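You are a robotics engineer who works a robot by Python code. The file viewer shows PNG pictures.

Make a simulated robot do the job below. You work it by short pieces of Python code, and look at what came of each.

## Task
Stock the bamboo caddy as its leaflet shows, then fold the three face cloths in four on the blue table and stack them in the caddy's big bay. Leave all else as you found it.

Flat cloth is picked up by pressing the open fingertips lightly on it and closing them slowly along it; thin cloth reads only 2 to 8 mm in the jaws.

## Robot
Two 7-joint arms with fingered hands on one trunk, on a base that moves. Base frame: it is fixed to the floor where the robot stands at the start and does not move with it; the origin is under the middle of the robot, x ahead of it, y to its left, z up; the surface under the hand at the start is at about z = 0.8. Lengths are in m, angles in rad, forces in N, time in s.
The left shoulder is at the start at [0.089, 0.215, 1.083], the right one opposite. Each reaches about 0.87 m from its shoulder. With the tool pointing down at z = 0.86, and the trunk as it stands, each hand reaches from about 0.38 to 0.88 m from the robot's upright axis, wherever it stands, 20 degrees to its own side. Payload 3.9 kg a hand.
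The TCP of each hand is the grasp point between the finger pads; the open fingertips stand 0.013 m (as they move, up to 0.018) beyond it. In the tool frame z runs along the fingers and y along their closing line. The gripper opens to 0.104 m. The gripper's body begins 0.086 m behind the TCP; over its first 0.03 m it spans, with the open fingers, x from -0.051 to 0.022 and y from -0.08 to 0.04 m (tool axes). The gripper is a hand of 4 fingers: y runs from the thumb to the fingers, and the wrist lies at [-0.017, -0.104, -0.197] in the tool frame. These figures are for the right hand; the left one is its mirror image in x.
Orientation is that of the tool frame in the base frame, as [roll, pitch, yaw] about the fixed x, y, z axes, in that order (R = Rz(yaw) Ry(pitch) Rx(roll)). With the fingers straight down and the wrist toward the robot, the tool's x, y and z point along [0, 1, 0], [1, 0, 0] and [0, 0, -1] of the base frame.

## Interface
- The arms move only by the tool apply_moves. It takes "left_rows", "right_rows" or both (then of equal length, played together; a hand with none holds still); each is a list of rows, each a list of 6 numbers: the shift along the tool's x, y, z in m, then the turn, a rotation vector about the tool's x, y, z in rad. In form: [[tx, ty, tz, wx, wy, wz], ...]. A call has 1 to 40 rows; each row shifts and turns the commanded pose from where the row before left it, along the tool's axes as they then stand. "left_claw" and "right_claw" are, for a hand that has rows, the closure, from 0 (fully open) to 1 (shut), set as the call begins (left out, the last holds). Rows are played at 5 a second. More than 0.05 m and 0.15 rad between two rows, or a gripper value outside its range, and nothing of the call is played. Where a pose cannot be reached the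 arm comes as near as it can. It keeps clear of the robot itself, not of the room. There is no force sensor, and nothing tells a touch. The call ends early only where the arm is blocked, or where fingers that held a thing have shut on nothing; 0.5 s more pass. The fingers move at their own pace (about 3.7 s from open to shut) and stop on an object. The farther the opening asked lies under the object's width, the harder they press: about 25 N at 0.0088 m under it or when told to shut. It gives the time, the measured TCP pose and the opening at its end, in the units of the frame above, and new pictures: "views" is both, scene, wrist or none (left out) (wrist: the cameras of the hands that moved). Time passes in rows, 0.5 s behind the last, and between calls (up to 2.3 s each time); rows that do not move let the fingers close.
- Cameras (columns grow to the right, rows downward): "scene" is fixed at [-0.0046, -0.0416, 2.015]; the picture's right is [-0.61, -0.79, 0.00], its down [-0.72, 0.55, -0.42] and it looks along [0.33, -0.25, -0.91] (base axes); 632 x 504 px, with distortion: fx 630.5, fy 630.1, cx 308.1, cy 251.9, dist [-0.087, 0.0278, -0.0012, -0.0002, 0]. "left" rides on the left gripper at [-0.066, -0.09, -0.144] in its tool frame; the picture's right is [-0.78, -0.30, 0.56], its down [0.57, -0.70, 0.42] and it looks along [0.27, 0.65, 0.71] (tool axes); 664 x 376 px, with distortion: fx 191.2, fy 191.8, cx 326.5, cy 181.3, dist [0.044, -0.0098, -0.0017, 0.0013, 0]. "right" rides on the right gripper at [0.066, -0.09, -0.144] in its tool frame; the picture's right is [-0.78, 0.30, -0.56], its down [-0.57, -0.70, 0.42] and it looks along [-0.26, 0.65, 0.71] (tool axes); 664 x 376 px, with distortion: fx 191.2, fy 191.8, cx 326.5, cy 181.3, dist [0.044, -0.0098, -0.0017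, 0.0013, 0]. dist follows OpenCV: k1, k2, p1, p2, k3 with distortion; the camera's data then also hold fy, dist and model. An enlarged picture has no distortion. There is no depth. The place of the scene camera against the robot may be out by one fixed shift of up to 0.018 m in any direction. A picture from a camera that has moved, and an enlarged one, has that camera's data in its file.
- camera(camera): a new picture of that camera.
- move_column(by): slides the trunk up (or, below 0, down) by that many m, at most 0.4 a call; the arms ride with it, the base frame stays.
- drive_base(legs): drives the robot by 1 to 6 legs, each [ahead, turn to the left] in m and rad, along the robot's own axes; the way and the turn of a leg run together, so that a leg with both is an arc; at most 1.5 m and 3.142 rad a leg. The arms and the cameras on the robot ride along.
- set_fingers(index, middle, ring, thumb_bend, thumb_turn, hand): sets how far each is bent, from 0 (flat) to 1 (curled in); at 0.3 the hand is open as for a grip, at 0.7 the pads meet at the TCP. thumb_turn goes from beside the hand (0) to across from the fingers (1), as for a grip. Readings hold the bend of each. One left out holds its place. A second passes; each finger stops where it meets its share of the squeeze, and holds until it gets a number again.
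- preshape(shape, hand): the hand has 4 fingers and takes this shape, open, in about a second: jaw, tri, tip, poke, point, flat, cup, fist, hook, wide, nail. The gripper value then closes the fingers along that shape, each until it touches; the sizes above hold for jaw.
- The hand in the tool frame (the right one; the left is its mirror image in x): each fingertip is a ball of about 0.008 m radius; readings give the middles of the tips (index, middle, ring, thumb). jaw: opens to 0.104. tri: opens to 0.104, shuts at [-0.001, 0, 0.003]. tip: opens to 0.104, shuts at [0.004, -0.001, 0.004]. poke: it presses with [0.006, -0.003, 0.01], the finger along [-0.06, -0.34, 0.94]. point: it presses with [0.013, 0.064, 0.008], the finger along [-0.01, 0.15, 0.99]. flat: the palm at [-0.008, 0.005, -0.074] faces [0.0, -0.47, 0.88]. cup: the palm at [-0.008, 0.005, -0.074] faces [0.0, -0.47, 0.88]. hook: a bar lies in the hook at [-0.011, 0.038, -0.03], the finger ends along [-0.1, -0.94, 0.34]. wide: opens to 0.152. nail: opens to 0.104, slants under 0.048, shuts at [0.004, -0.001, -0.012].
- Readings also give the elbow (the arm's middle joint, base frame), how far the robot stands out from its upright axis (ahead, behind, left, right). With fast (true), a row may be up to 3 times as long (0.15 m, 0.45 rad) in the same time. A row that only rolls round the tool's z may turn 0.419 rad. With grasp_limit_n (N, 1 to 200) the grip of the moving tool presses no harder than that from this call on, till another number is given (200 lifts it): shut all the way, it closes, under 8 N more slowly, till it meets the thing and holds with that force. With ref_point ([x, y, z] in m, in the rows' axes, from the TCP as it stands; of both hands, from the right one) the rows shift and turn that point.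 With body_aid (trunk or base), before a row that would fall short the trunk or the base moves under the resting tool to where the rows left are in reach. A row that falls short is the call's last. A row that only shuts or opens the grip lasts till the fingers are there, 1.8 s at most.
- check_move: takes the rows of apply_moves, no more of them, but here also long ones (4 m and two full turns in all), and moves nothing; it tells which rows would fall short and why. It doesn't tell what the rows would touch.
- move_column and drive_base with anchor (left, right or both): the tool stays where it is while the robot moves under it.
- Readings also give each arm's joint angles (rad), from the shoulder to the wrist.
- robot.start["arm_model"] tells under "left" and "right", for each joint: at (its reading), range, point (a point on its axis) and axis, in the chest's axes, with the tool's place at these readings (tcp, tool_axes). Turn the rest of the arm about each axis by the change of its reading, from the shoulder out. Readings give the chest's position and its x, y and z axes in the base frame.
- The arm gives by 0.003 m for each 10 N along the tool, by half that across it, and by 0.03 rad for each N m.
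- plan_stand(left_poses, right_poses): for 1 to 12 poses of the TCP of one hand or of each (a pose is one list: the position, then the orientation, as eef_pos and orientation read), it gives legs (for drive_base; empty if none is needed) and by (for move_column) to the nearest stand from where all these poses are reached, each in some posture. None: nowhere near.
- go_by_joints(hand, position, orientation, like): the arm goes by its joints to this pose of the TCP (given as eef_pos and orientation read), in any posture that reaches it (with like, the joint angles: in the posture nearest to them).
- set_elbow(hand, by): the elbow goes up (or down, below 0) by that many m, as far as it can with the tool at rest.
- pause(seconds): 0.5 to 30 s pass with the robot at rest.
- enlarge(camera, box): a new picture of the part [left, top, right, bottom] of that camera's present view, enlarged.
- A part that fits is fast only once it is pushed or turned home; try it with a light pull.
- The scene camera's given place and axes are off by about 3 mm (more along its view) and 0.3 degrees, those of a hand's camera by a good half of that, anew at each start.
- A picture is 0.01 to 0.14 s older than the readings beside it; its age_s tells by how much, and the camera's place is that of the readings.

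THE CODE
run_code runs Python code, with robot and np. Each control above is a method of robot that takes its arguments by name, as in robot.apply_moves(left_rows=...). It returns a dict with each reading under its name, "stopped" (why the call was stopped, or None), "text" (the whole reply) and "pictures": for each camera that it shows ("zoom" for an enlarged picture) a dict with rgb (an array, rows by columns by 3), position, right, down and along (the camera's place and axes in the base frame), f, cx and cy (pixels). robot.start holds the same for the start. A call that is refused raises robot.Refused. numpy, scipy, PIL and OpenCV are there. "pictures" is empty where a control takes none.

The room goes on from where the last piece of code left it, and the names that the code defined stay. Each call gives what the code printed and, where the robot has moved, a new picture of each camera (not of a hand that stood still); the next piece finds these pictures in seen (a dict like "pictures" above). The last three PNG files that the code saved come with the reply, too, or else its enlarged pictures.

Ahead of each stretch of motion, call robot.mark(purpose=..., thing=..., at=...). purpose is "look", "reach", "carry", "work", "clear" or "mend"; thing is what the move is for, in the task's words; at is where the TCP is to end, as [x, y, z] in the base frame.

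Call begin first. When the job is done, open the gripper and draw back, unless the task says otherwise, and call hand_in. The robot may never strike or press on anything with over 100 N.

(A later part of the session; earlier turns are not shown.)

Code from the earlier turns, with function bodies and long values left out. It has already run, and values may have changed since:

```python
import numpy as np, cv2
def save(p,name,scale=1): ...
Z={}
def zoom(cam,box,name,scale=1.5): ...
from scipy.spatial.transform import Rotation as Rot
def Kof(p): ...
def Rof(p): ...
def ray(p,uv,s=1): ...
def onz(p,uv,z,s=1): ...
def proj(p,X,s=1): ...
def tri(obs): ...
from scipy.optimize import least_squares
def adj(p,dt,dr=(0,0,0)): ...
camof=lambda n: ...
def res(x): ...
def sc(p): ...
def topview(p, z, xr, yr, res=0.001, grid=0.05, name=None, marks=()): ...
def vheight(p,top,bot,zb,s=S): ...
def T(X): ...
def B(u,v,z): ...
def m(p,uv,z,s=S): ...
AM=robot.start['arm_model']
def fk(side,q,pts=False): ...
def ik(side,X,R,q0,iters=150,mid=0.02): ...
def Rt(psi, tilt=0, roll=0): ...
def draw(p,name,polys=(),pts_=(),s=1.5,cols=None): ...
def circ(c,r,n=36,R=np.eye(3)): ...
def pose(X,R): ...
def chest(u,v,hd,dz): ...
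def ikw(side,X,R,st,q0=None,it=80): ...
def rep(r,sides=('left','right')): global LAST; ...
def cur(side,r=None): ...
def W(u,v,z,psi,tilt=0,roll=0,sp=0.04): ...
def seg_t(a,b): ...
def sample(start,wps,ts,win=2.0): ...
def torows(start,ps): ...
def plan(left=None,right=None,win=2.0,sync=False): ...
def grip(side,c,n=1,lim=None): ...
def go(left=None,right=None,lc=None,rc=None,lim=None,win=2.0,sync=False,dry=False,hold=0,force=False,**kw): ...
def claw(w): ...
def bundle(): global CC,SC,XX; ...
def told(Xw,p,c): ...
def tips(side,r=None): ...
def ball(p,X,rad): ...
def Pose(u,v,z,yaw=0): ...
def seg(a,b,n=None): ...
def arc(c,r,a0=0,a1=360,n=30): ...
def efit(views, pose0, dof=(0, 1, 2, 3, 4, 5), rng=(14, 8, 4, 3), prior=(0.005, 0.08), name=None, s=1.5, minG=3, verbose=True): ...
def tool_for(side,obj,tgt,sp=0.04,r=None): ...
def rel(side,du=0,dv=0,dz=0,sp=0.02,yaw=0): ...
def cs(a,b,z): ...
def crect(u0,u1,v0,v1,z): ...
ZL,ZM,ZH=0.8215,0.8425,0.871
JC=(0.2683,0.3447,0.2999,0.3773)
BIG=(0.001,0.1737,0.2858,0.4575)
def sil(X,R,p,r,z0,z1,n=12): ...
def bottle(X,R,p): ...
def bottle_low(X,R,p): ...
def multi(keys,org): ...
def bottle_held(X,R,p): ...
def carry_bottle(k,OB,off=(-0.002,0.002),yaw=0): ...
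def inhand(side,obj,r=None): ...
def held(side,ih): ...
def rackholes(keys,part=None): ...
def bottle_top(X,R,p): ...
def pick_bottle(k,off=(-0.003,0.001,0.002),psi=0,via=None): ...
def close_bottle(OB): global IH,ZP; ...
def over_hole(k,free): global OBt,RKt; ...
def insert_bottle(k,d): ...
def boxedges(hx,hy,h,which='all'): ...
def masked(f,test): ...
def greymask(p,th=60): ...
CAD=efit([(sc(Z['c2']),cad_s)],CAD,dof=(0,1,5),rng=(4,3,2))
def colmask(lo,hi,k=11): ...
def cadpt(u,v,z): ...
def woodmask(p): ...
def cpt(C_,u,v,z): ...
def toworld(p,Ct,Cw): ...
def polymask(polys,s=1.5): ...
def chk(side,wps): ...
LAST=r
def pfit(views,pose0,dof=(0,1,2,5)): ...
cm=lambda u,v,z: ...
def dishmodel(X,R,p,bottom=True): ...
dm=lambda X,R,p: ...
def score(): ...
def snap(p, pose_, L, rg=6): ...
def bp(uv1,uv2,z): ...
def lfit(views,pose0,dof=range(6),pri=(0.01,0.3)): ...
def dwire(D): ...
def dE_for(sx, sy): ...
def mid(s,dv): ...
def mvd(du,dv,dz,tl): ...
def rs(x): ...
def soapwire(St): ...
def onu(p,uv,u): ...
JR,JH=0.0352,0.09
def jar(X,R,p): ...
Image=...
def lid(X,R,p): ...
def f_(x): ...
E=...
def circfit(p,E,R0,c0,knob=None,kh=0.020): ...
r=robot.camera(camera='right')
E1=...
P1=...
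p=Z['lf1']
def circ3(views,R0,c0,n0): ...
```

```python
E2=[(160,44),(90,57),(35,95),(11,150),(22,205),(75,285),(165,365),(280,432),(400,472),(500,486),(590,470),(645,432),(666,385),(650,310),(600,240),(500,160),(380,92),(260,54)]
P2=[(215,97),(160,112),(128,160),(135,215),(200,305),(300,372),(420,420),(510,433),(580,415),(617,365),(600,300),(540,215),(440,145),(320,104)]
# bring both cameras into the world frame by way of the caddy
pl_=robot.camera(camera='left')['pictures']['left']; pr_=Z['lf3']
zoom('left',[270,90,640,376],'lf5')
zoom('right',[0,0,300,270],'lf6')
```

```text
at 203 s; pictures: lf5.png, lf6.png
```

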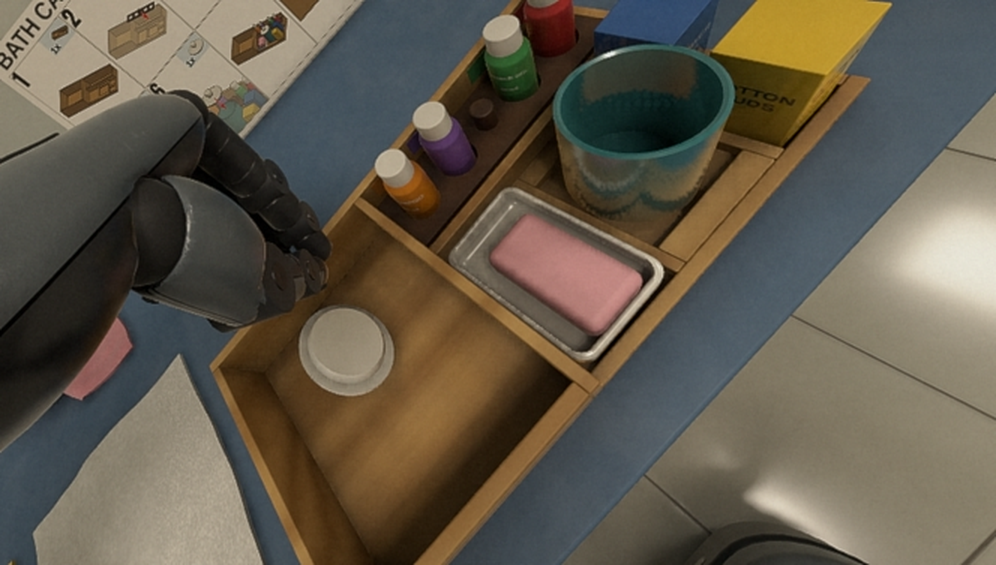

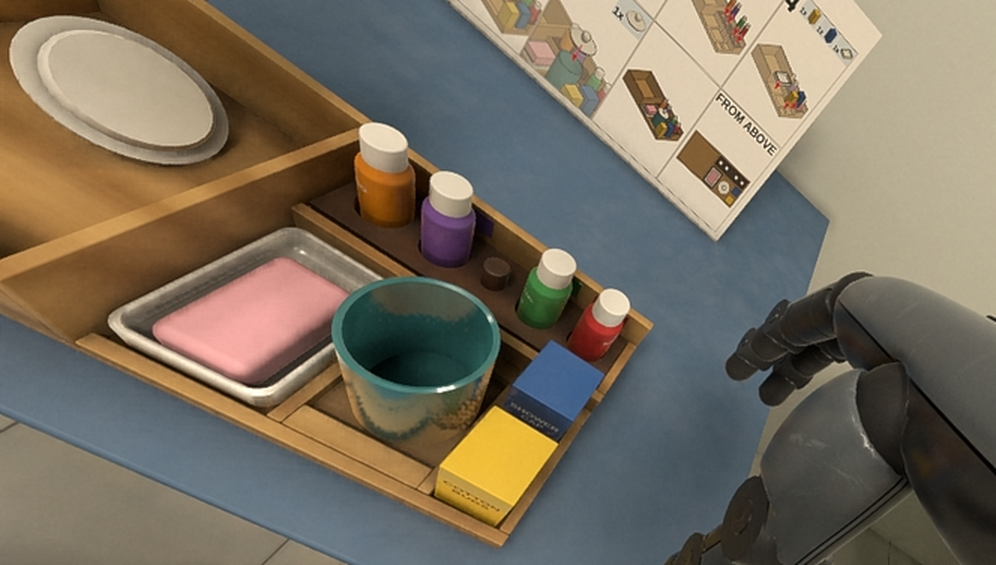

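```python
CL=pfit([(Z['lf5'],[((220,371),cm(BIG[0],BIG[3],ZH)),((355,204),cm(BIG[1],BIG[3],ZH)),((573,381),cm(BIG[1],BIG[2],ZH)),((659,247),cm(JC[0],JC[2],ZL)),((743,151),cm(JC[1],JC[2],ZL))]),(Z['lf1'],[((44,343),cm(BIG[0],BIG[3],ZH))])],CAD)
CR_=pfit([(Z['lf6'],[((303,404),cm(JC[0],JC[2],ZL)),((433,467),cm(JC[1],JC[2],ZL))]),(Z['lf4'],[((287,30),cm(BIG[0],BIG[3],0.813))])],CAD)
pL=toworld(Z['lf1'],CL,CAD); pR=toworld(Z['lf4'],CR_,CAD)
c,n,so=circ3([(pL,E1),(pR,E2)],None,B(0.08,0.41,0.83),[0,0.6]); print('flange',T(c),T(n),np.round(np.degrees(np.arccos(n[2])),1),so.x[5],np.round(np.abs(so.fun).max(),4))
c2,n2,so2=circ3([(pL,P1),(pR,P2)],None,c+0.006*n,so.x[3:5]); print('plug',T(c2),T(n2),so2.x[5],np.round(np.abs(so2.fun).max(),4),'h',(c2-c)@n, np.linalg.norm(np.cross(c2-c,n)))
```

```text
pfit [0.2933 0.3664 0.001 ] [0.   0.   0.69] res [-0.3 -3.9 -0.9  0.4  1.5  0.6 -1.3  1.3 -0.1 -1.1  0.2  0.7]
pfit [0.2918 0.3699 0.0035] [0.  0.  0.8] res [ 0.6 -1.1 -0.4  1.  -0.1  0. ]
flange [0.0847 0.405  0.8368] [ 0.6121 -0.0716  0.7875] 38.0 0.036405745803256014 0.0007
plug [0.0907 0.4046 0.8437] [ 0.6493 -0.0494  0.7589] 0.027389827266792385 0.0008 h 0.009164116141619858 0.0004946098597595707
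at 203 s; pictures: none, as the robot has not moved
```

```python
LIDC,LIDN=c.copy(),n.copy()
def toolpose(p,side):
    # tool pose from a hand camera's pose
    s=-1 if side=='left' else 1
    Xl,Rl=cur(side); q=robot.camera(camera=side)['pictures'][side]
    Ct=Rl.T@(np.array(q['position'])-Xl); Rc=Rl.T@np.stack([q['right'],q['down'],q['along']],1)
    return Ct,Rc
Ct,Rc=toolpose(None,'left'); print(Ct)
E4=[(440,182),(475,175),(515,177),(550,193),(580,225),(598,270),(601,315),(593,365),(572,410),(540,448),(500,470),(460,478),(420,471),(390,453)]
for nm,EE in(('ll4',E4),('lh1',E)):
    p=Z[nm]; cc_,nn_,e=circfit(p,EE,0.0364,np.array(p['position'])+0.2*np.array(p['along']))
    print(nm,'dist from camera %.4f'%np.linalg.norm(cc_-np.array(p['position'])),T(cc_),T(nn_),np.abs(e).max())
zoom('scene',[250,150,300,195],'leaf6')
a=Image.open('ll3_o.png')
save(Z['ll3'],'ll3.png',1.5)
```

```text
[-0.0672 -0.0906 -0.1449]
ll4 dist from camera 0.0364 [-0.0376  0.8221  0.9859] [-0.5962 -0.0232  0.8025] 4.3472170307978786e-13
lh1 dist from camera 0.0364 [-0.037   0.4077  1.1303] [-0.5991 -0.0017  0.8006] 9.800216194122413e-13
at 203 s; pictures: leaf6.png, ll3.png
```

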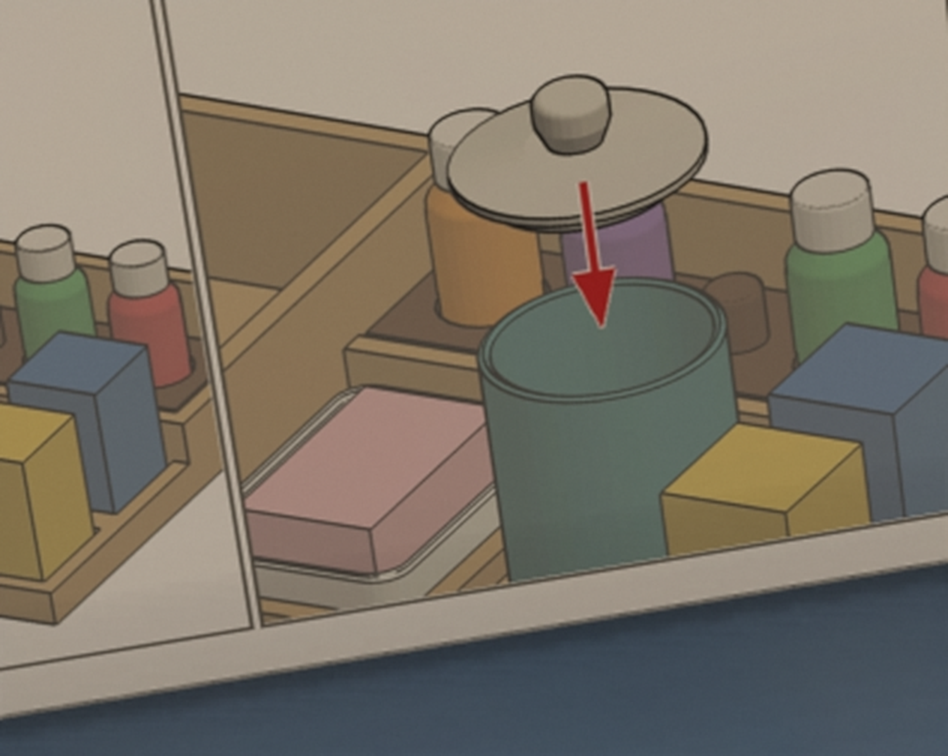

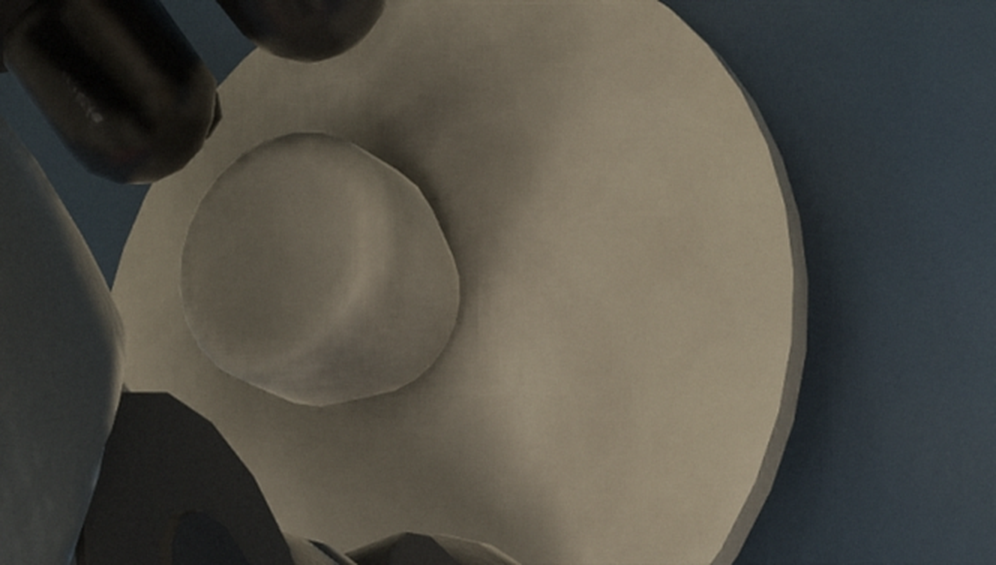

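```python
def toolof(p,Ct=Ct):
    q=robot.camera(camera='left')['pictures']['left']; return None
for nm,EE,X0_,psi in(('ll4',E4,B(-0.1012,0.8906,0.8316),-9.7),('lh1',E,B(-0.1009,0.4764,0.9738),-9.7)):
    p=Z[nm]; cc_,nn_,e=circfit(p,EE,0.0364,X0_-[0,0,0.018])
    print(nm,'dist from camera %.4f'%np.linalg.norm(cc_-np.array(p['position'])),'rel TCP',T(cc_-X0_),T(nn_),np.abs(e).max())
print(AM['right']['range']); print(AM['left']['range'])
print(LAST['text'][:1500])
```

```text
ll4 dist from camera 0.1950 rel TCP [ 0.0011 -0.0038 -0.0171] [-0.0363 -0.011   0.9993] 0.00040308982929491977
lh1 dist from camera 0.1958 rel TCP [ 0.0004 -0.0051 -0.0167] [-0.0187  0.0247  0.9995] 0.00029018614844880664
[[-1.15192, 2.96706], [-0.40143, 2.56563], [-2.56563, 2.56563], [0.03491, 2.51327], [-2.86234, 2.86234], [-2.00713, 2.00713], [-3.00197, 3.00197]]
[[-1.15192, 2.96706], [-0.40143, 2.56563], [-2.56563, 2.56563], [0.03491, 2.51327], [-2.86234, 2.86234], [-2.00713, 2.00713], [-3.00197, 3.00197]]
time: 203.1
left_eef_pos: [0.2846, -0.2795, 0.9817]
left_orientation: [-3.142, -0.002, 0.827]
left_gripper_width: 0.0
left_shape: tri
left_bend: [0.7, 0.72, 0.97, 0.7, 1.0]
left_fingertips: [[-0.0073, 0.0052, 0.0037], [0.0113, 0.0022, 0.003], [0.0302, -0.0072, -0.0576], [-0.001, -0.0047, 0.0012]]
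left_joint angles: [1.71, 0.607, -1.545, 1.635, -1.984, 1.045, -1.909]
left_elbow: [0.293, 0.12, 1.2859]
right_eef_pos: [0.1057, -0.5502, 1.0]
right_orientation: [-3.14, 0.0, 1.15]
right_gripper_width: 0.0822
right_shape: tri
right_bend: [0.38, 0.38, 0.95, 0.38, 0.99]
right_fingertips: [[0.0106, 0.0497, 0.0044], [-0.0114, 0.0489, 0.0031], [-0.03, -0.0071, -0.0531], [0.0007, -0.0511, 0.0023]]
right_joint angles: [-0.574, 1.396, 0.478, 2.253, 1.134, -1.007, 0.534]
right_elbow: [-0.3391, -0.444, 1.178]
left joints allow a turn about the tool's z of: [0.698, -2.094]
trunk travel left (down, up): [-0.66, 0.28]
robot x, y, heading: [-0.1524, 0.0289, -0.407]
stands out: [0.58, 0.24, 0.33, 0.58]
chest position: [-0.152, 0.0287, 1.2071]
chest axes: [[0.9181, -0.3964, -0.0001], [0.3964, 0.9181, -0.0007], [0.0004, 0.0006, 1.0]]
stopped in row 8 (left hand): the held thing left the tool; the commanded pose is now the measured one
at 203 s; pictures: none, as the robot has not moved
```

```python
robot.mark(purpose='mend',thing='lid',at=[float(a) for a in B(0.083,0.397,0.905)])
r=go(left=[W(-0.17,0.40,1.0,-12,sp=0.045)],right=[W(0.36,0.34,0.995,20,sp=0.035),W(0.12,0.39,0.96,76,sp=0.04),W(0.083,0.397,0.905,83,sp=0.025)],lc=claw(0.06),rc=claw(0.066),lim=200)
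zoom('right',[200,150,400,340],'lg1')
zoom('left',[400,100,600,290],'lg2')
zoom('scene',[220,260,360,400],'lg3')
```

```text
15 rows t 207.4 stopped None base [-0.1524, 0.0289, -0.407] chest z 1.2064
left uvz [-0.1707  0.4003  0.9999] psi -11.9 zaxis [ 0.004  -0.0004 -1.    ] w 0.0582 q [ 1.58  1.52 -1.65  1.93 -1.76  0.76 -2.46] elbow [-0.43  0.06  1.3 ]
right uvz [0.0828 0.3974 0.9044] psi 82.9 zaxis [-0.0003  0.0021 -1.    ] w 0.0668 q [ 0.78  0.81 -0.82  1.82  1.44 -1.14 -0.52] elbow [0.42 0.14 1.08]
at 207 s; pictures: scene, right, left, lg1.png, lg2.png, lg3.png
```

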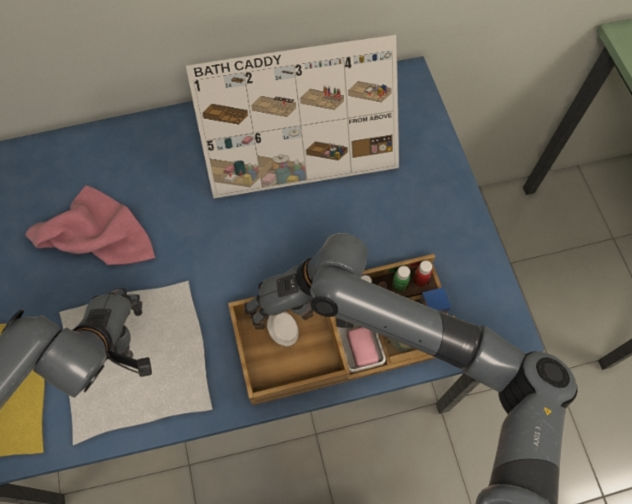

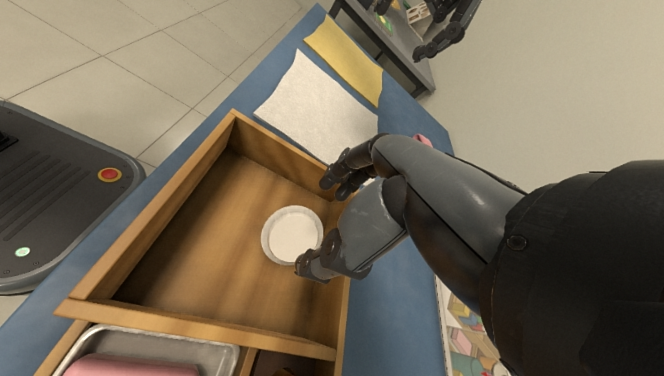

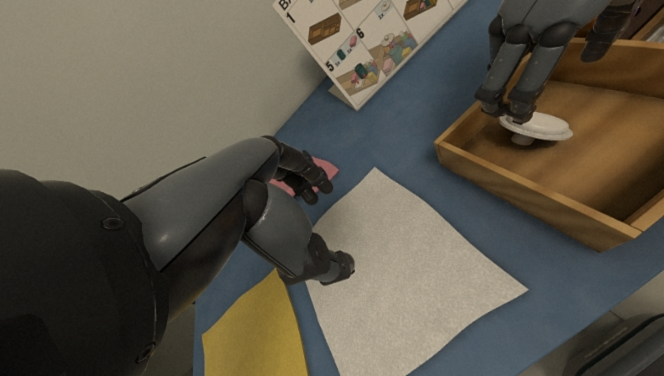

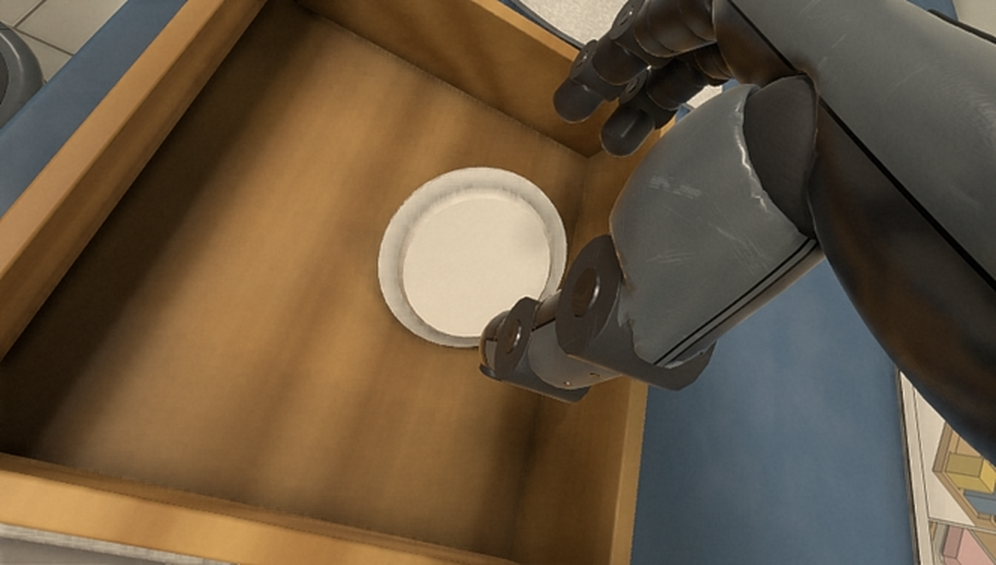

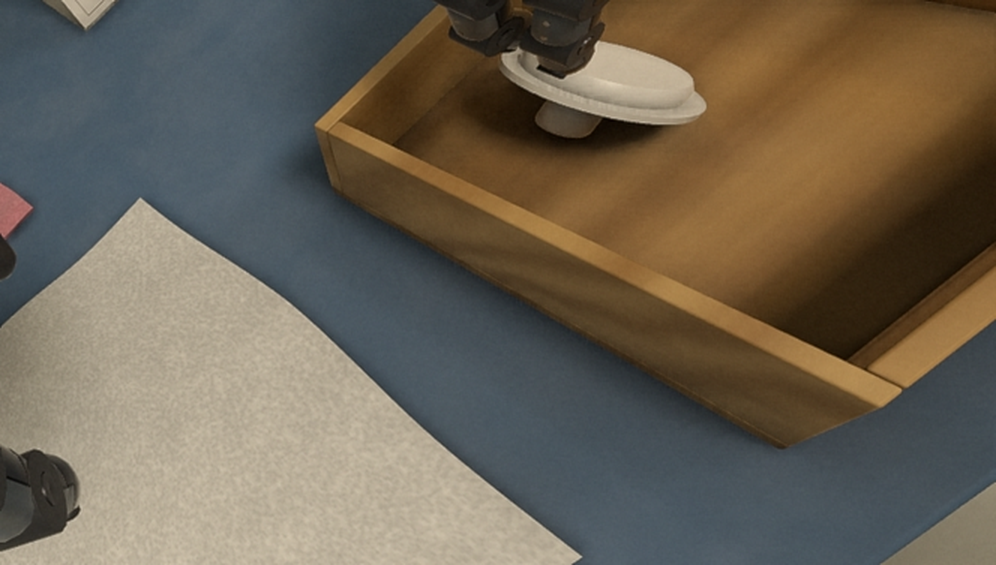

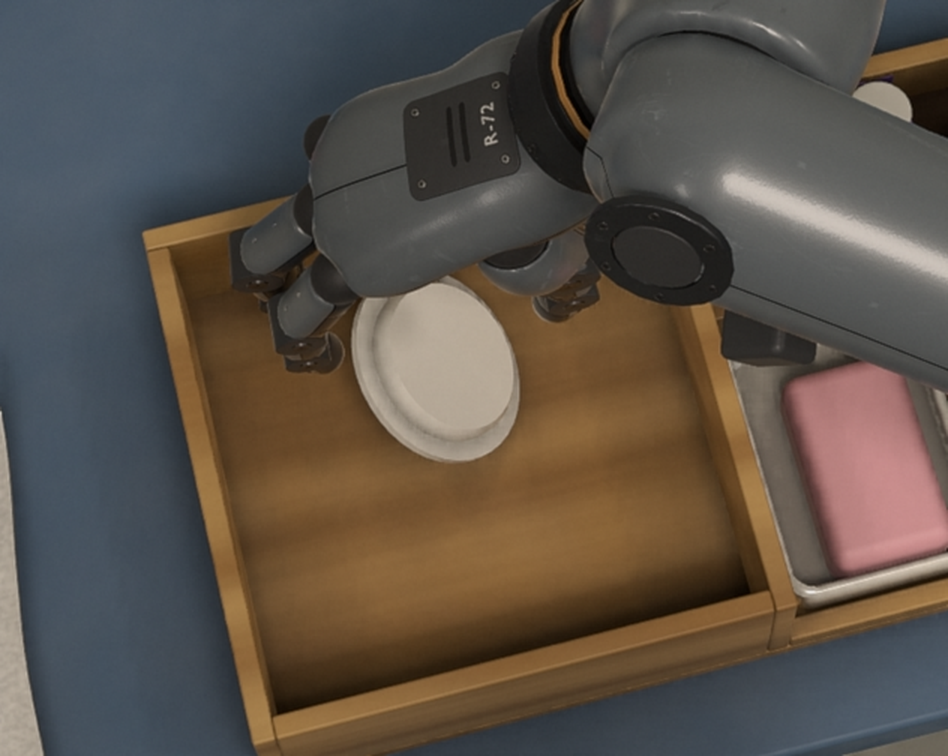

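```python
pr=robot.camera(camera='right')['pictures']['right']; Z['trolley0']=pr
zoom('right',[40,90,380,376],'lg4')
Es=[(352,340),(354,375),(368,412),(395,445),(430,460),(465,461),(500,445),(518,410),(520,380),(510,335),(490,303),(465,283),(356,312)]
Er=[(480,167),(440,175),(405,200),(383,235),(379,275),(392,312),(420,338),(460,348),(520,176),(550,200),(566,240),(563,275)]
cW,nW,so=circ3([(sc(Z['lg3']),Es)],0.0364,LIDC,[0,0.6]); print('scene',T(cW),T(nW),np.abs(so.fun).max())
for n0 in([0,0.6],[0.6,0],[-0.6,0],[0,-0.6]):
    cR,nR,so=circ3([(Z['lg1'],Er)],0.0364,LIDC,n0); print('right',T(cR),T(nR),np.abs(so.fun).max())
```

```text
scene [0.0833 0.4043 0.8334] [-0.603  -0.3846  0.6989] 0.0007737500391625796
right [0.0833 0.3976 0.8378] [ 0.6038 -0.0727  0.7938] 0.000219956622218756
right [0.0833 0.3976 0.8378] [ 0.6038 -0.0727  0.7938] 0.00021995752293607618
right [0.0804 0.3953 0.838 ] [ 0.0413 -0.5184  0.8542] 0.00019499589219258706
right [0.0804 0.3953 0.838 ] [ 0.0413 -0.5184  0.8542] 0.0001949954221292169
at 207 s; pictures: lg4.png
```

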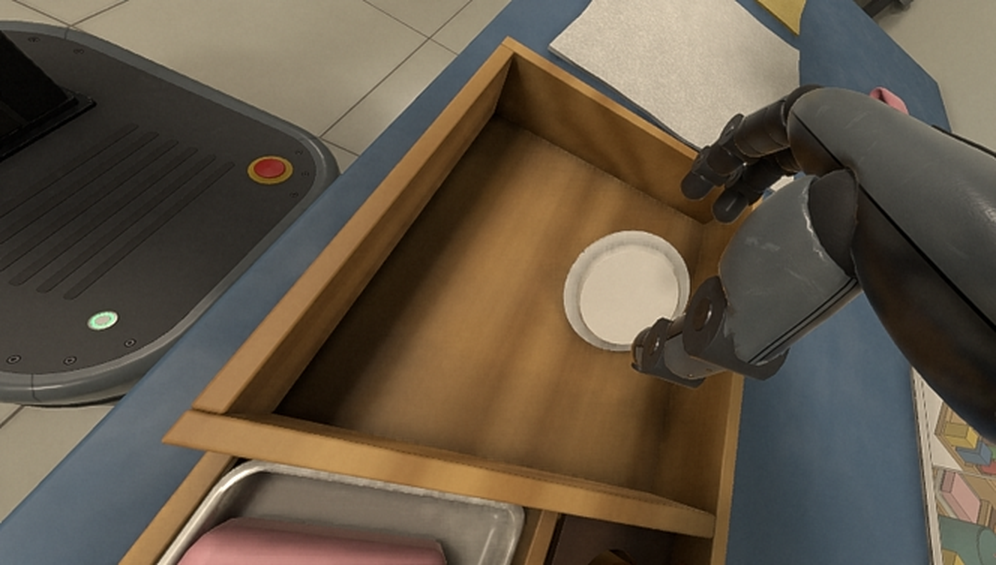

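```python
C2=pfit([(Z['lg4'],[((514,53),cm(BIG[0],BIG[2],ZH)),((228,415),cm(BIG[1],BIG[2],ZH)),((716,513),cm(BIG[1],BIG[3],ZH)),((497,116),cm(BIG[0],BIG[2],0.813))])],CAD)
print([T(cpt(C2,a,b,ZH)) for a in BIG[:2] for b in BIG[2:]])
robot.mark(purpose='mend',thing='lid',at=[float(a) for a in B(0.077,0.3984,0.8425)])
r=go(right=[W(0.077,0.3984,0.878,83,sp=0.02),W(0.077,0.3984,0.8425,83,sp=0.014)])
r=grip('right',1.0,n=4,lim=9)
zoom('right',[230,150,400,320],'lg5')
zoom('left',[440,80,620,230],'lg6')
```

```text
pfit [0.2885 0.37   0.0003] [0.   0.   1.13] res [ 0.8  1.9  0.3 -0.3  0.3  0.6 -2.  -2.7]
[array([0.0012, 0.2801, 0.8713]), array([-0.0022,  0.4517,  0.8713]), array([0.1739, 0.2835, 0.8713]), array([0.1705, 0.4551, 0.8713])]
6 rows t 208.9 stopped None base [-0.1524, 0.0289, -0.407] chest z 1.2064
right uvz [0.0763 0.3983 0.8432] psi 82.9 zaxis [-0.0006  0.0001 -1.    ] w 0.0668 q [ 0.73  0.74 -0.88  1.72  1.37 -1.06 -0.59] elbow [0.41 0.13 1.06]
t 211.8 stopped None base [-0.1524, 0.0289, -0.407] chest z 1.2064
right uvz [0.0767 0.3981 0.8445] psi 82.9 zaxis [ 0.0019  0.0028 -1.    ] w 0.02 q [ 0.74  0.74 -0.88  1.72  1.37 -1.06 -0.59] elbow [0.41 0.13 1.06]
 tips [[0.0078, 0.0153, 0.003], [-0.0111, 0.0156, 0.0044], [-0.0299, -0.007, -0.0627], [-0.0003, -0.0223, 0.0029]] [0.65, 0.65, 1.0, 0.6, 1.0]
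at 212 s; pictures: scene, right, lg5.png, lg6.png
```

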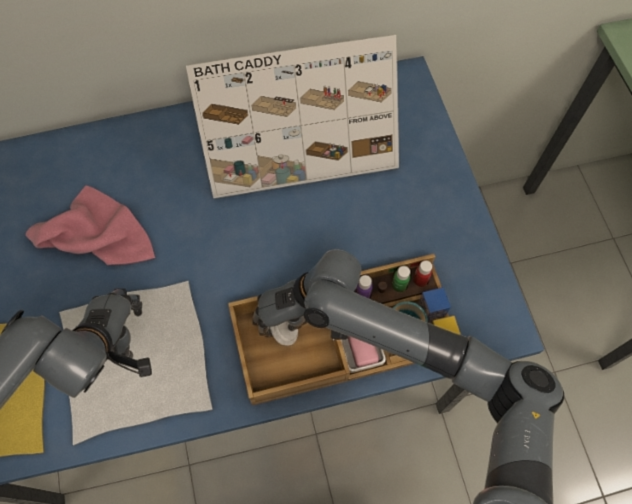

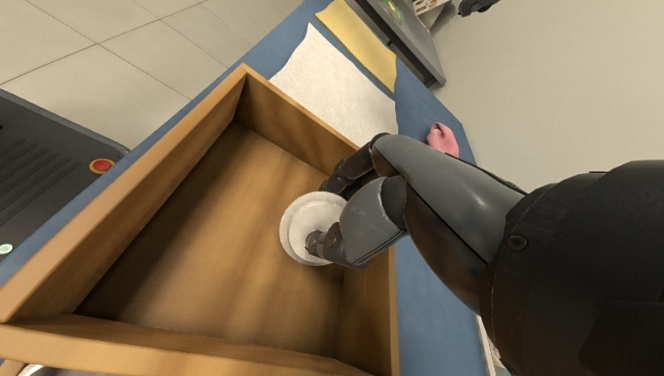

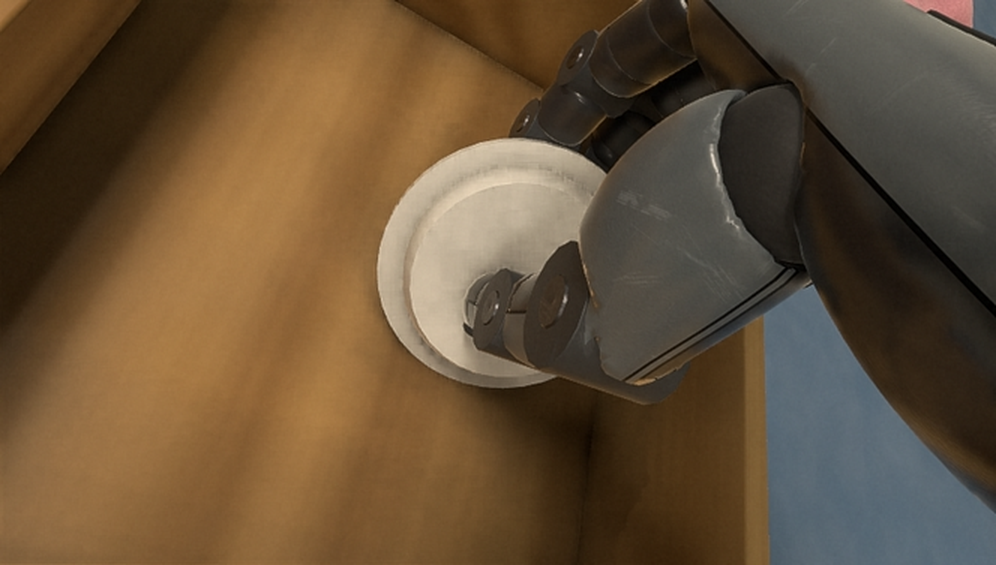

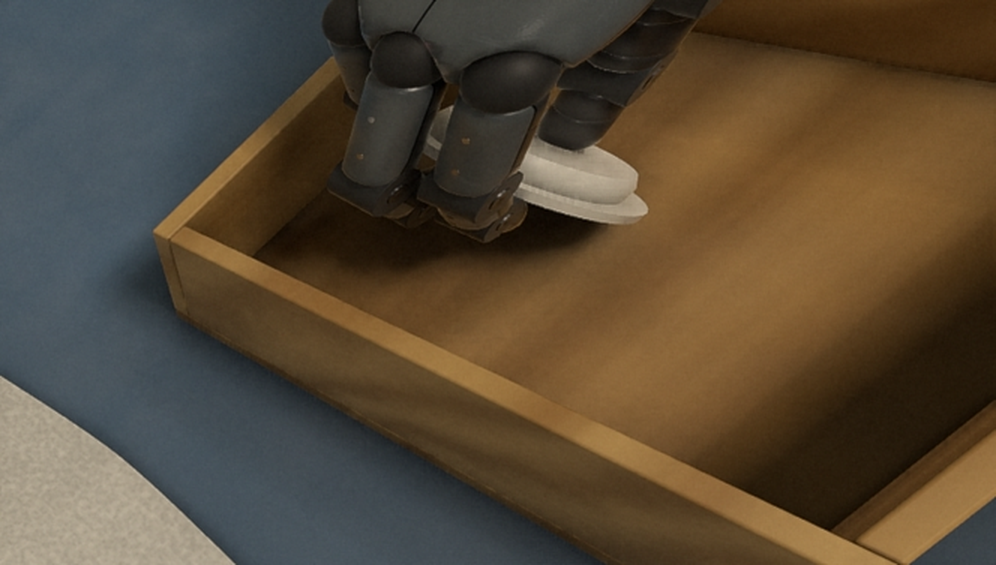

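```python
Er=[(520,139),(470,145),(425,170),(392,210),(377,260),(385,315),(415,358),(455,381),(505,388),(545,380),(565,148),(600,168)]
cR,nR,so=circ3([(Z['lg5'],Er)],0.0364,LIDC,[0,0.7]); print('right',T(cR),T(nR),np.degrees(np.arccos(nR[2])),np.abs(so.fun).max())
print(T(tips('right')))
r=go(right=[rel('right',dz=0.018,sp=0.002)],win=1.0)
print(r['right_fingertips'])
zoom('right',[230,150,400,320],'lg7')
zoom('left',[440,80,620,230],'lg8')
```

```text
right [0.0854 0.3982 0.839 ] [ 0.687  -0.1254  0.7158] 44.29206698337345 0.00026143997280266007
[[0.0605 0.3923 0.8415]
 [0.0626 0.4111 0.8401]
 [0.0872 0.4267 0.9073]
 [0.0989 0.3957 0.8416]]
10 rows t 214.0 stopped None base [-0.1524, 0.0289, -0.407] chest z 1.2064
right uvz [0.0762 0.3978 0.8606] psi 82.9 zaxis [-0.0003  0.0021 -1.    ] w 0.0146 q [ 0.74  0.76 -0.86  1.75  1.38 -1.08 -0.57] elbow [0.41 0.13 1.07]
[[0.008, 0.0122, 0.0042], [-0.0108, 0.0115, 0.0029], [-0.0298, -0.0047, -0.0638], [-0.0003, -0.0189, 0.0032]]
at 214 s; pictures: scene, right, lg7.png, lg8.png
```

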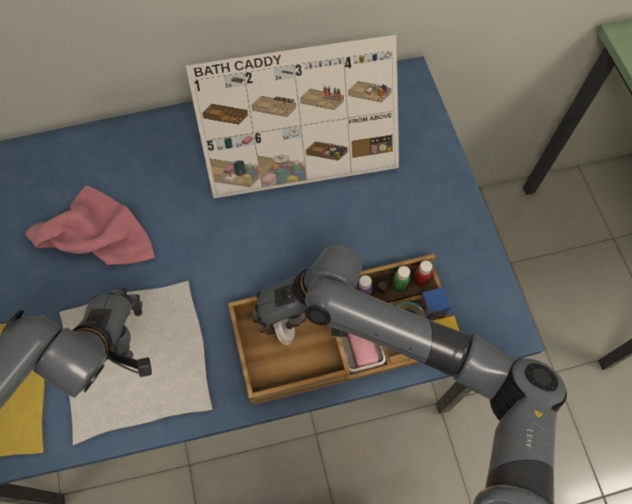

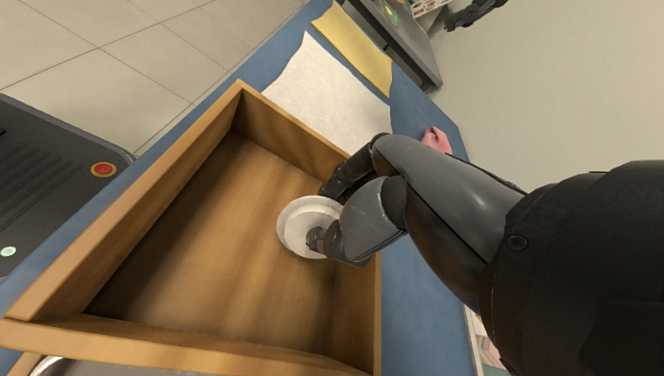

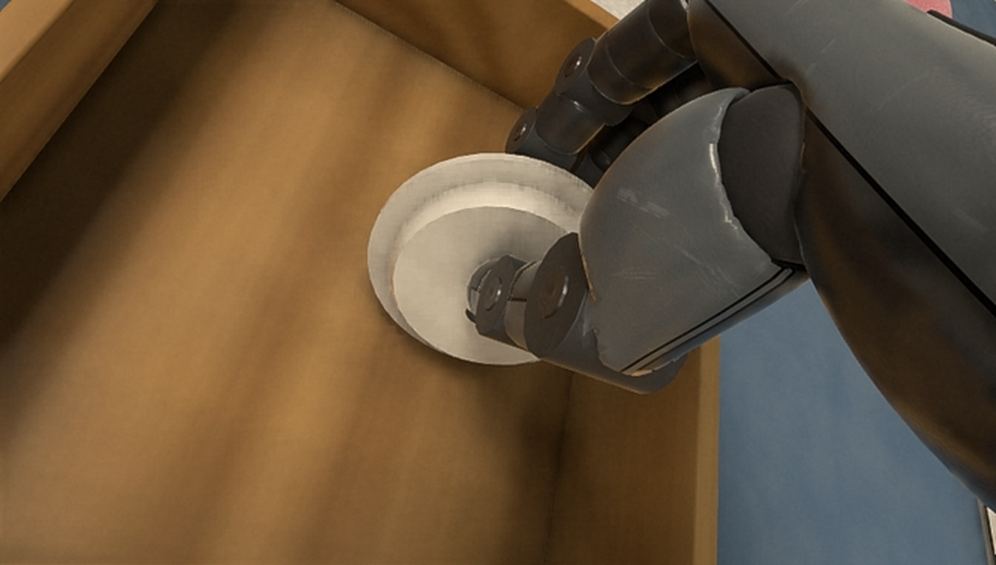

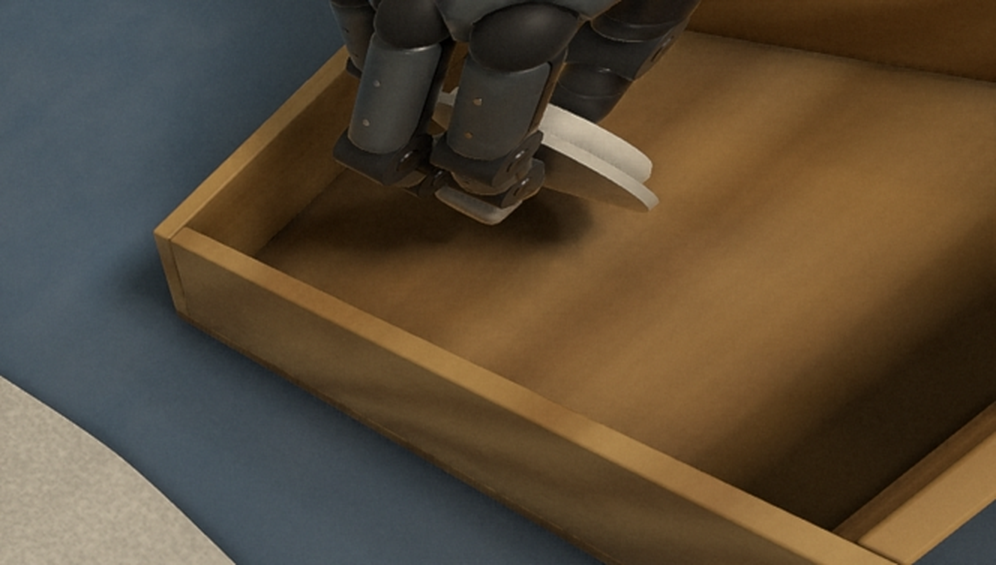

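```python
Er=[(490,153),(450,158),(410,177),(380,212),(367,255),(372,288),(390,317),(530,157),(570,172),(592,188)]
Pr=[(490,207),(450,212),(415,232),(394,265),(396,300),(415,332),(450,355),(495,365),(530,362),(530,212),(565,230)]
def lidfit(views,c0,n0,knob=None):
    def mk(x): return x[:3],Rot.from_rotvec([x[3],x[4],0]).apply([0,0,1.])
    def f(x):
        c,n=mk(x); out=[]
        for p,E,R0,h in views:
            for e in E:
                o,d=ray(p,e,1.5); cc=c+h*n; t=((cc-o)@n)/(d@n); out.append(np.linalg.norm(o+t*d-cc)-R0)
        return np.array(out)
    ax=np.cross([0,0,1],n0); ax=ax/np.linalg.norm(ax)*np.arccos(n0[2])
    so=least_squares(f,np.r_[c0,ax[:2]],x_scale=[.001]*3+[.01]*2); c,n=mk(so.x)
    dn=np.array([0,0,-1.])+n[2]*n; dn/=np.linalg.norm(dn)
    print('c',T(c),'n',T(n),'phi %.1f'%np.degrees(np.arccos(n[2])),'low edge',T(c+0.0364*dn-0.003*n*(n[2]>0)),'res',np.round(np.abs(so.fun).max(),4)); return c,n
cR,nR=lidfit([(Z['lg7'],Er,0.0364,0),(Z['lg7'],Pr,0.0274,0.009)],B(0.083,0.398,0.85),B(0.87,-0.1,0.48))
print(T(tips('right')))
Xr,Rr=cur('right'); print('thumb off plug face',(tips('right')[3]-cR)@nR-0.009,'radial',T(tips('right')[3]-cR-((tips('right')[3]-cR)@nR)*nR))
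for i in(0,1): print('finger',(tips('right')[i]-cR)@nR,T(tips('right')[i]-cR-((tips('right')[i]-cR)@nR)*nR))
zoom('scene',[245,280,325,360],'lg9')
```

```text
c [0.0861 0.3949 0.8534] n [ 0.8939 -0.1058  0.4356] phi 64.2 low edge [0.0991 0.3934 0.8193] res 0.0006
[[0.0631 0.3913 0.8564]
 [0.0661 0.4099 0.8577]
 [0.0845 0.4266 0.9245]
 [0.095  0.3957 0.8574]]
thumb off plug face 0.0005947729276408326 radial [ 0.0003  0.0018 -0.0002]
finger -0.018876766644777613 [-0.0061 -0.0056  0.0112]
finger -0.0175685797081957 [-0.0043  0.0131  0.012 ]
at 214 s; pictures: lg9.png
```

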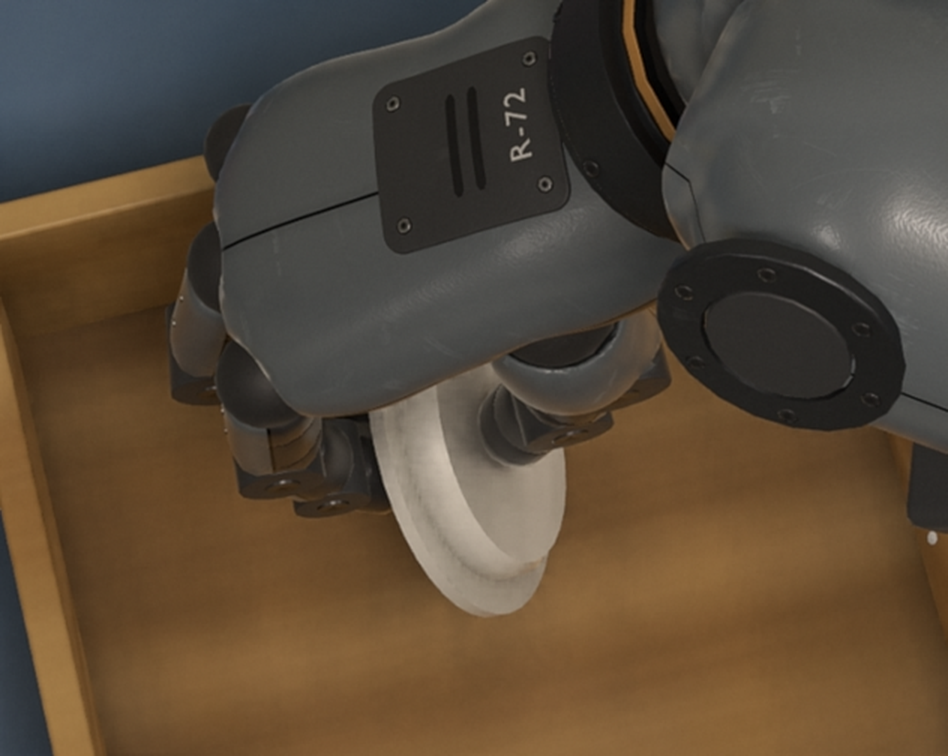

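```python
robot.mark(purpose='mend',thing='lid',at=[float(a) for a in B(0.052,0.368,0.868)])
r=go(right=[W(0.075,0.396,0.869,83,2,sp=0.005),W(0.062,0.38,0.872,86,18,sp=0.01),W(0.052,0.368,0.869,88,35,sp=0.01)],win=2.0)
print(r['right_fingertips'])
zoom('right',[230,150,400,320],'lg10')
zoom('left',[440,80,664,280],'lg11')
zoom('scene',[225,280,345,400],'lg12')
```

```text
8 rows t 216.0 stopped None base [-0.1524, 0.0289, -0.407] chest z 1.207
right uvz [0.0527 0.368  0.8694] psi 87.7 zaxis [-0.5747  0.0183 -0.8182] w 0.0136 q [ 0.43  0.69 -0.55  1.68  1.93 -0.98 -1.21] elbow [0.42 0.07 1.01]
[[0.008, 0.0122, 0.0042], [-0.0108, 0.0115, 0.0029], [-0.0298, -0.0047, -0.0638], [-0.0003, -0.0189, 0.0032]]
at 216 s; pictures: scene, right, lg10.png, lg11.png, lg12.png
```

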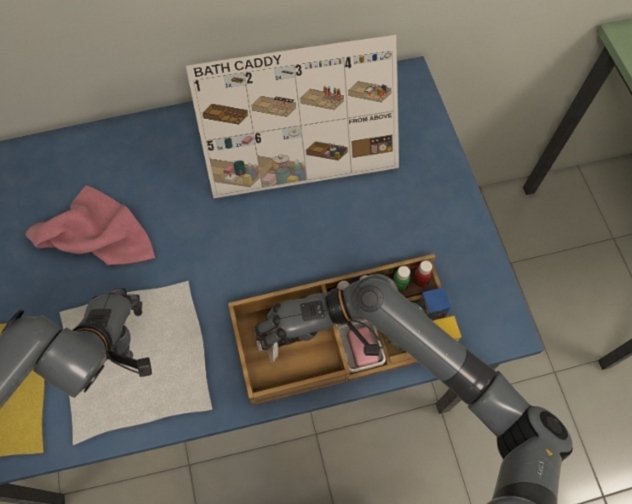

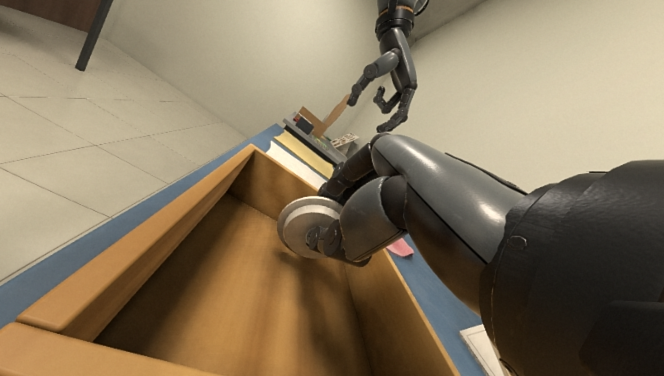

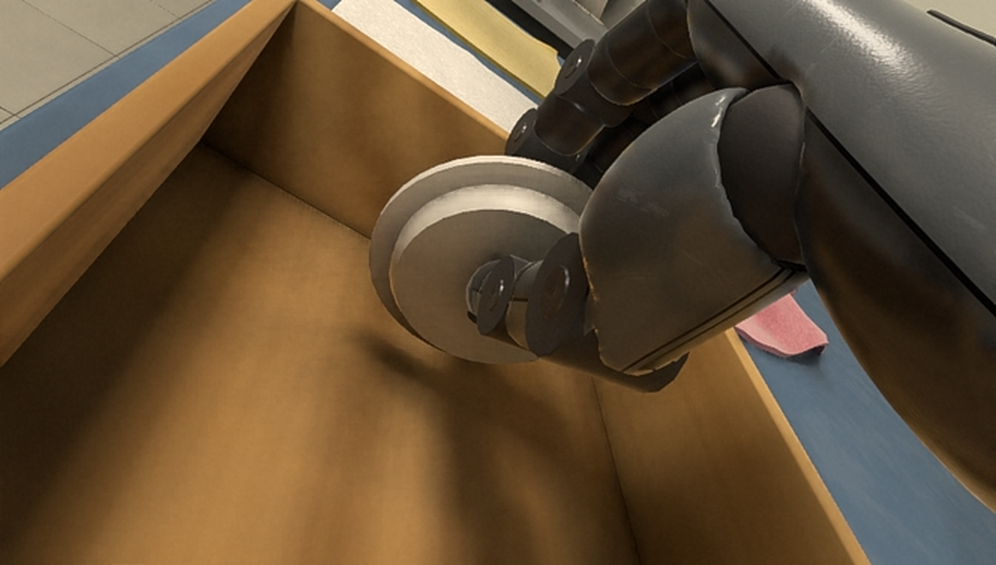

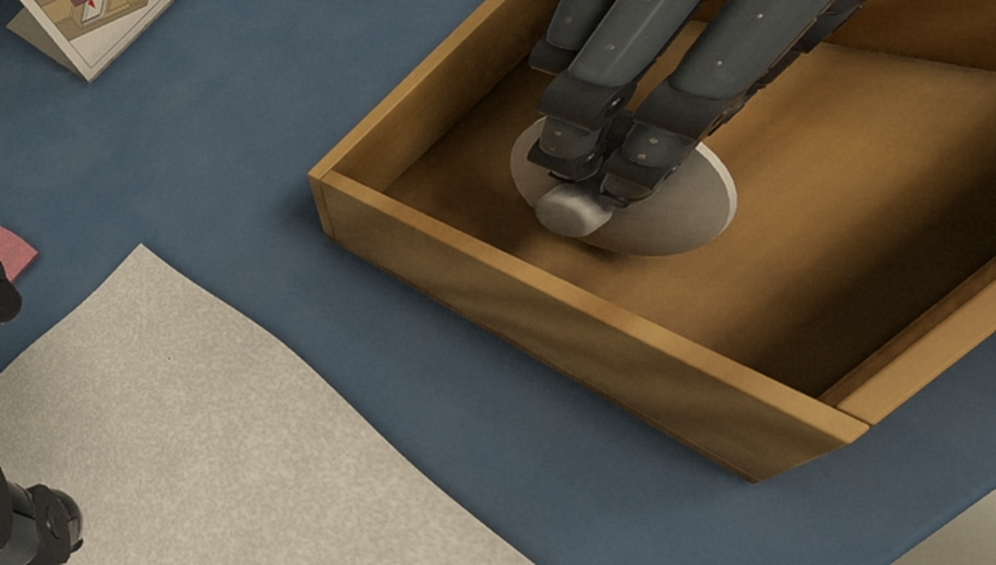

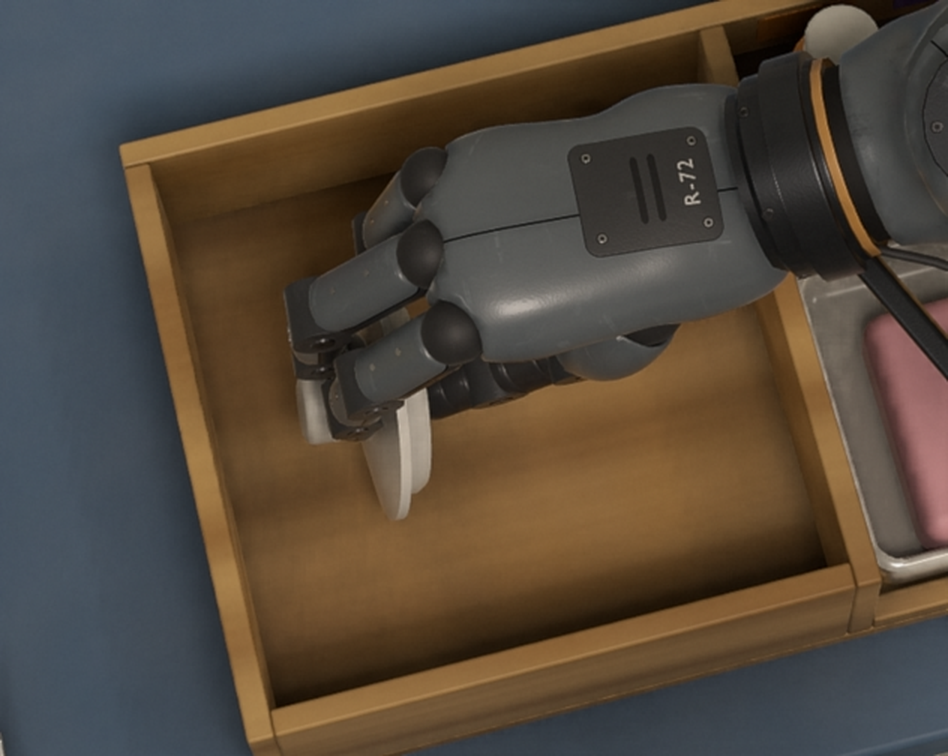

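```python
Er=[(490,156),(450,161),(410,181),(382,215),(369,255),(374,288),(392,318),(530,160),(570,174),(592,190)]
Pr=[(490,210),(450,214),(413,233),(391,265),(392,298),(412,331),(448,354),(495,364),(530,363),(530,215),(565,232)]
cR,nR=lidfit([(Z['lg10'],Er,0.0364,0),(Z['lg10'],Pr,0.0274,0.009)],B(0.05,0.368,0.858),B(0.98,-0.03,-0.19))
print('thumb off plug face',(tips('right')[3]-cR)@nR-0.009)
o=np.array(Z['lg10']['position']); d=(cR-o)/np.linalg.norm(cR-o); k=(((tips('right')[3]-cR)@nR-0.009)-0.007)/(d@nR); c_=cR+k*d; print(T(c_),k,'low z',c_[2]-0.0364*np.sqrt(1-nR[2]**2))
```

```text
c [0.0568 0.3664 0.8581] n [ 0.9832 -0.0313 -0.1799] phi 100.4 low edge [0.0503 0.3666 0.8222] res 0.0013
thumb off plug face 0.000713173435091953
[0.0499 0.3697 0.8544] 0.008482010043270906 low z 0.8186314973658659
at 216 s; pictures: none, as the robot has not moved
```

```python
robot.mark(purpose='mend',thing='lid',at=[float(a) for a in B(0.092,0.368,0.866)])
r=go(right=[W(0.053,0.368,0.8625,88,35,sp=0.004)],win=1.0)
r=go(right=[W(0.058,0.368,0.862,88,35,sp=0.002),W(0.075,0.368,0.861,88,32,sp=0.004),W(0.094,0.368,0.864,88,25,sp=0.005)],rc=claw(0.048),win=1.0)
zoom('right',[230,150,400,320],'lg13')
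zoom('left',[440,80,664,280],'lg14')
```

```text
3 rows t 217.1 stopped None base [-0.1524, 0.0289, -0.407] chest z 1.207
right uvz [0.052  0.3679 0.8621] psi 88.3 zaxis [-0.5731  0.0169 -0.8193] w 0.0136 q [ 0.43  0.68 -0.55  1.66  1.92 -0.99 -1.24] elbow [0.41 0.07 1.01]
12 rows t 219.7 stopped None base [-0.1524, 0.0289, -0.407] chest z 1.207
right uvz [0.0944 0.3679 0.8645] psi 87.7 zaxis [-0.4245  0.0136 -0.9053] w 0.0472 q [ 0.46  0.8  -0.58  1.75  1.83 -1.01 -1.09] elbow [0.44 0.07 1.03]
at 220 s; pictures: scene, right, lg13.png, lg14.png
```

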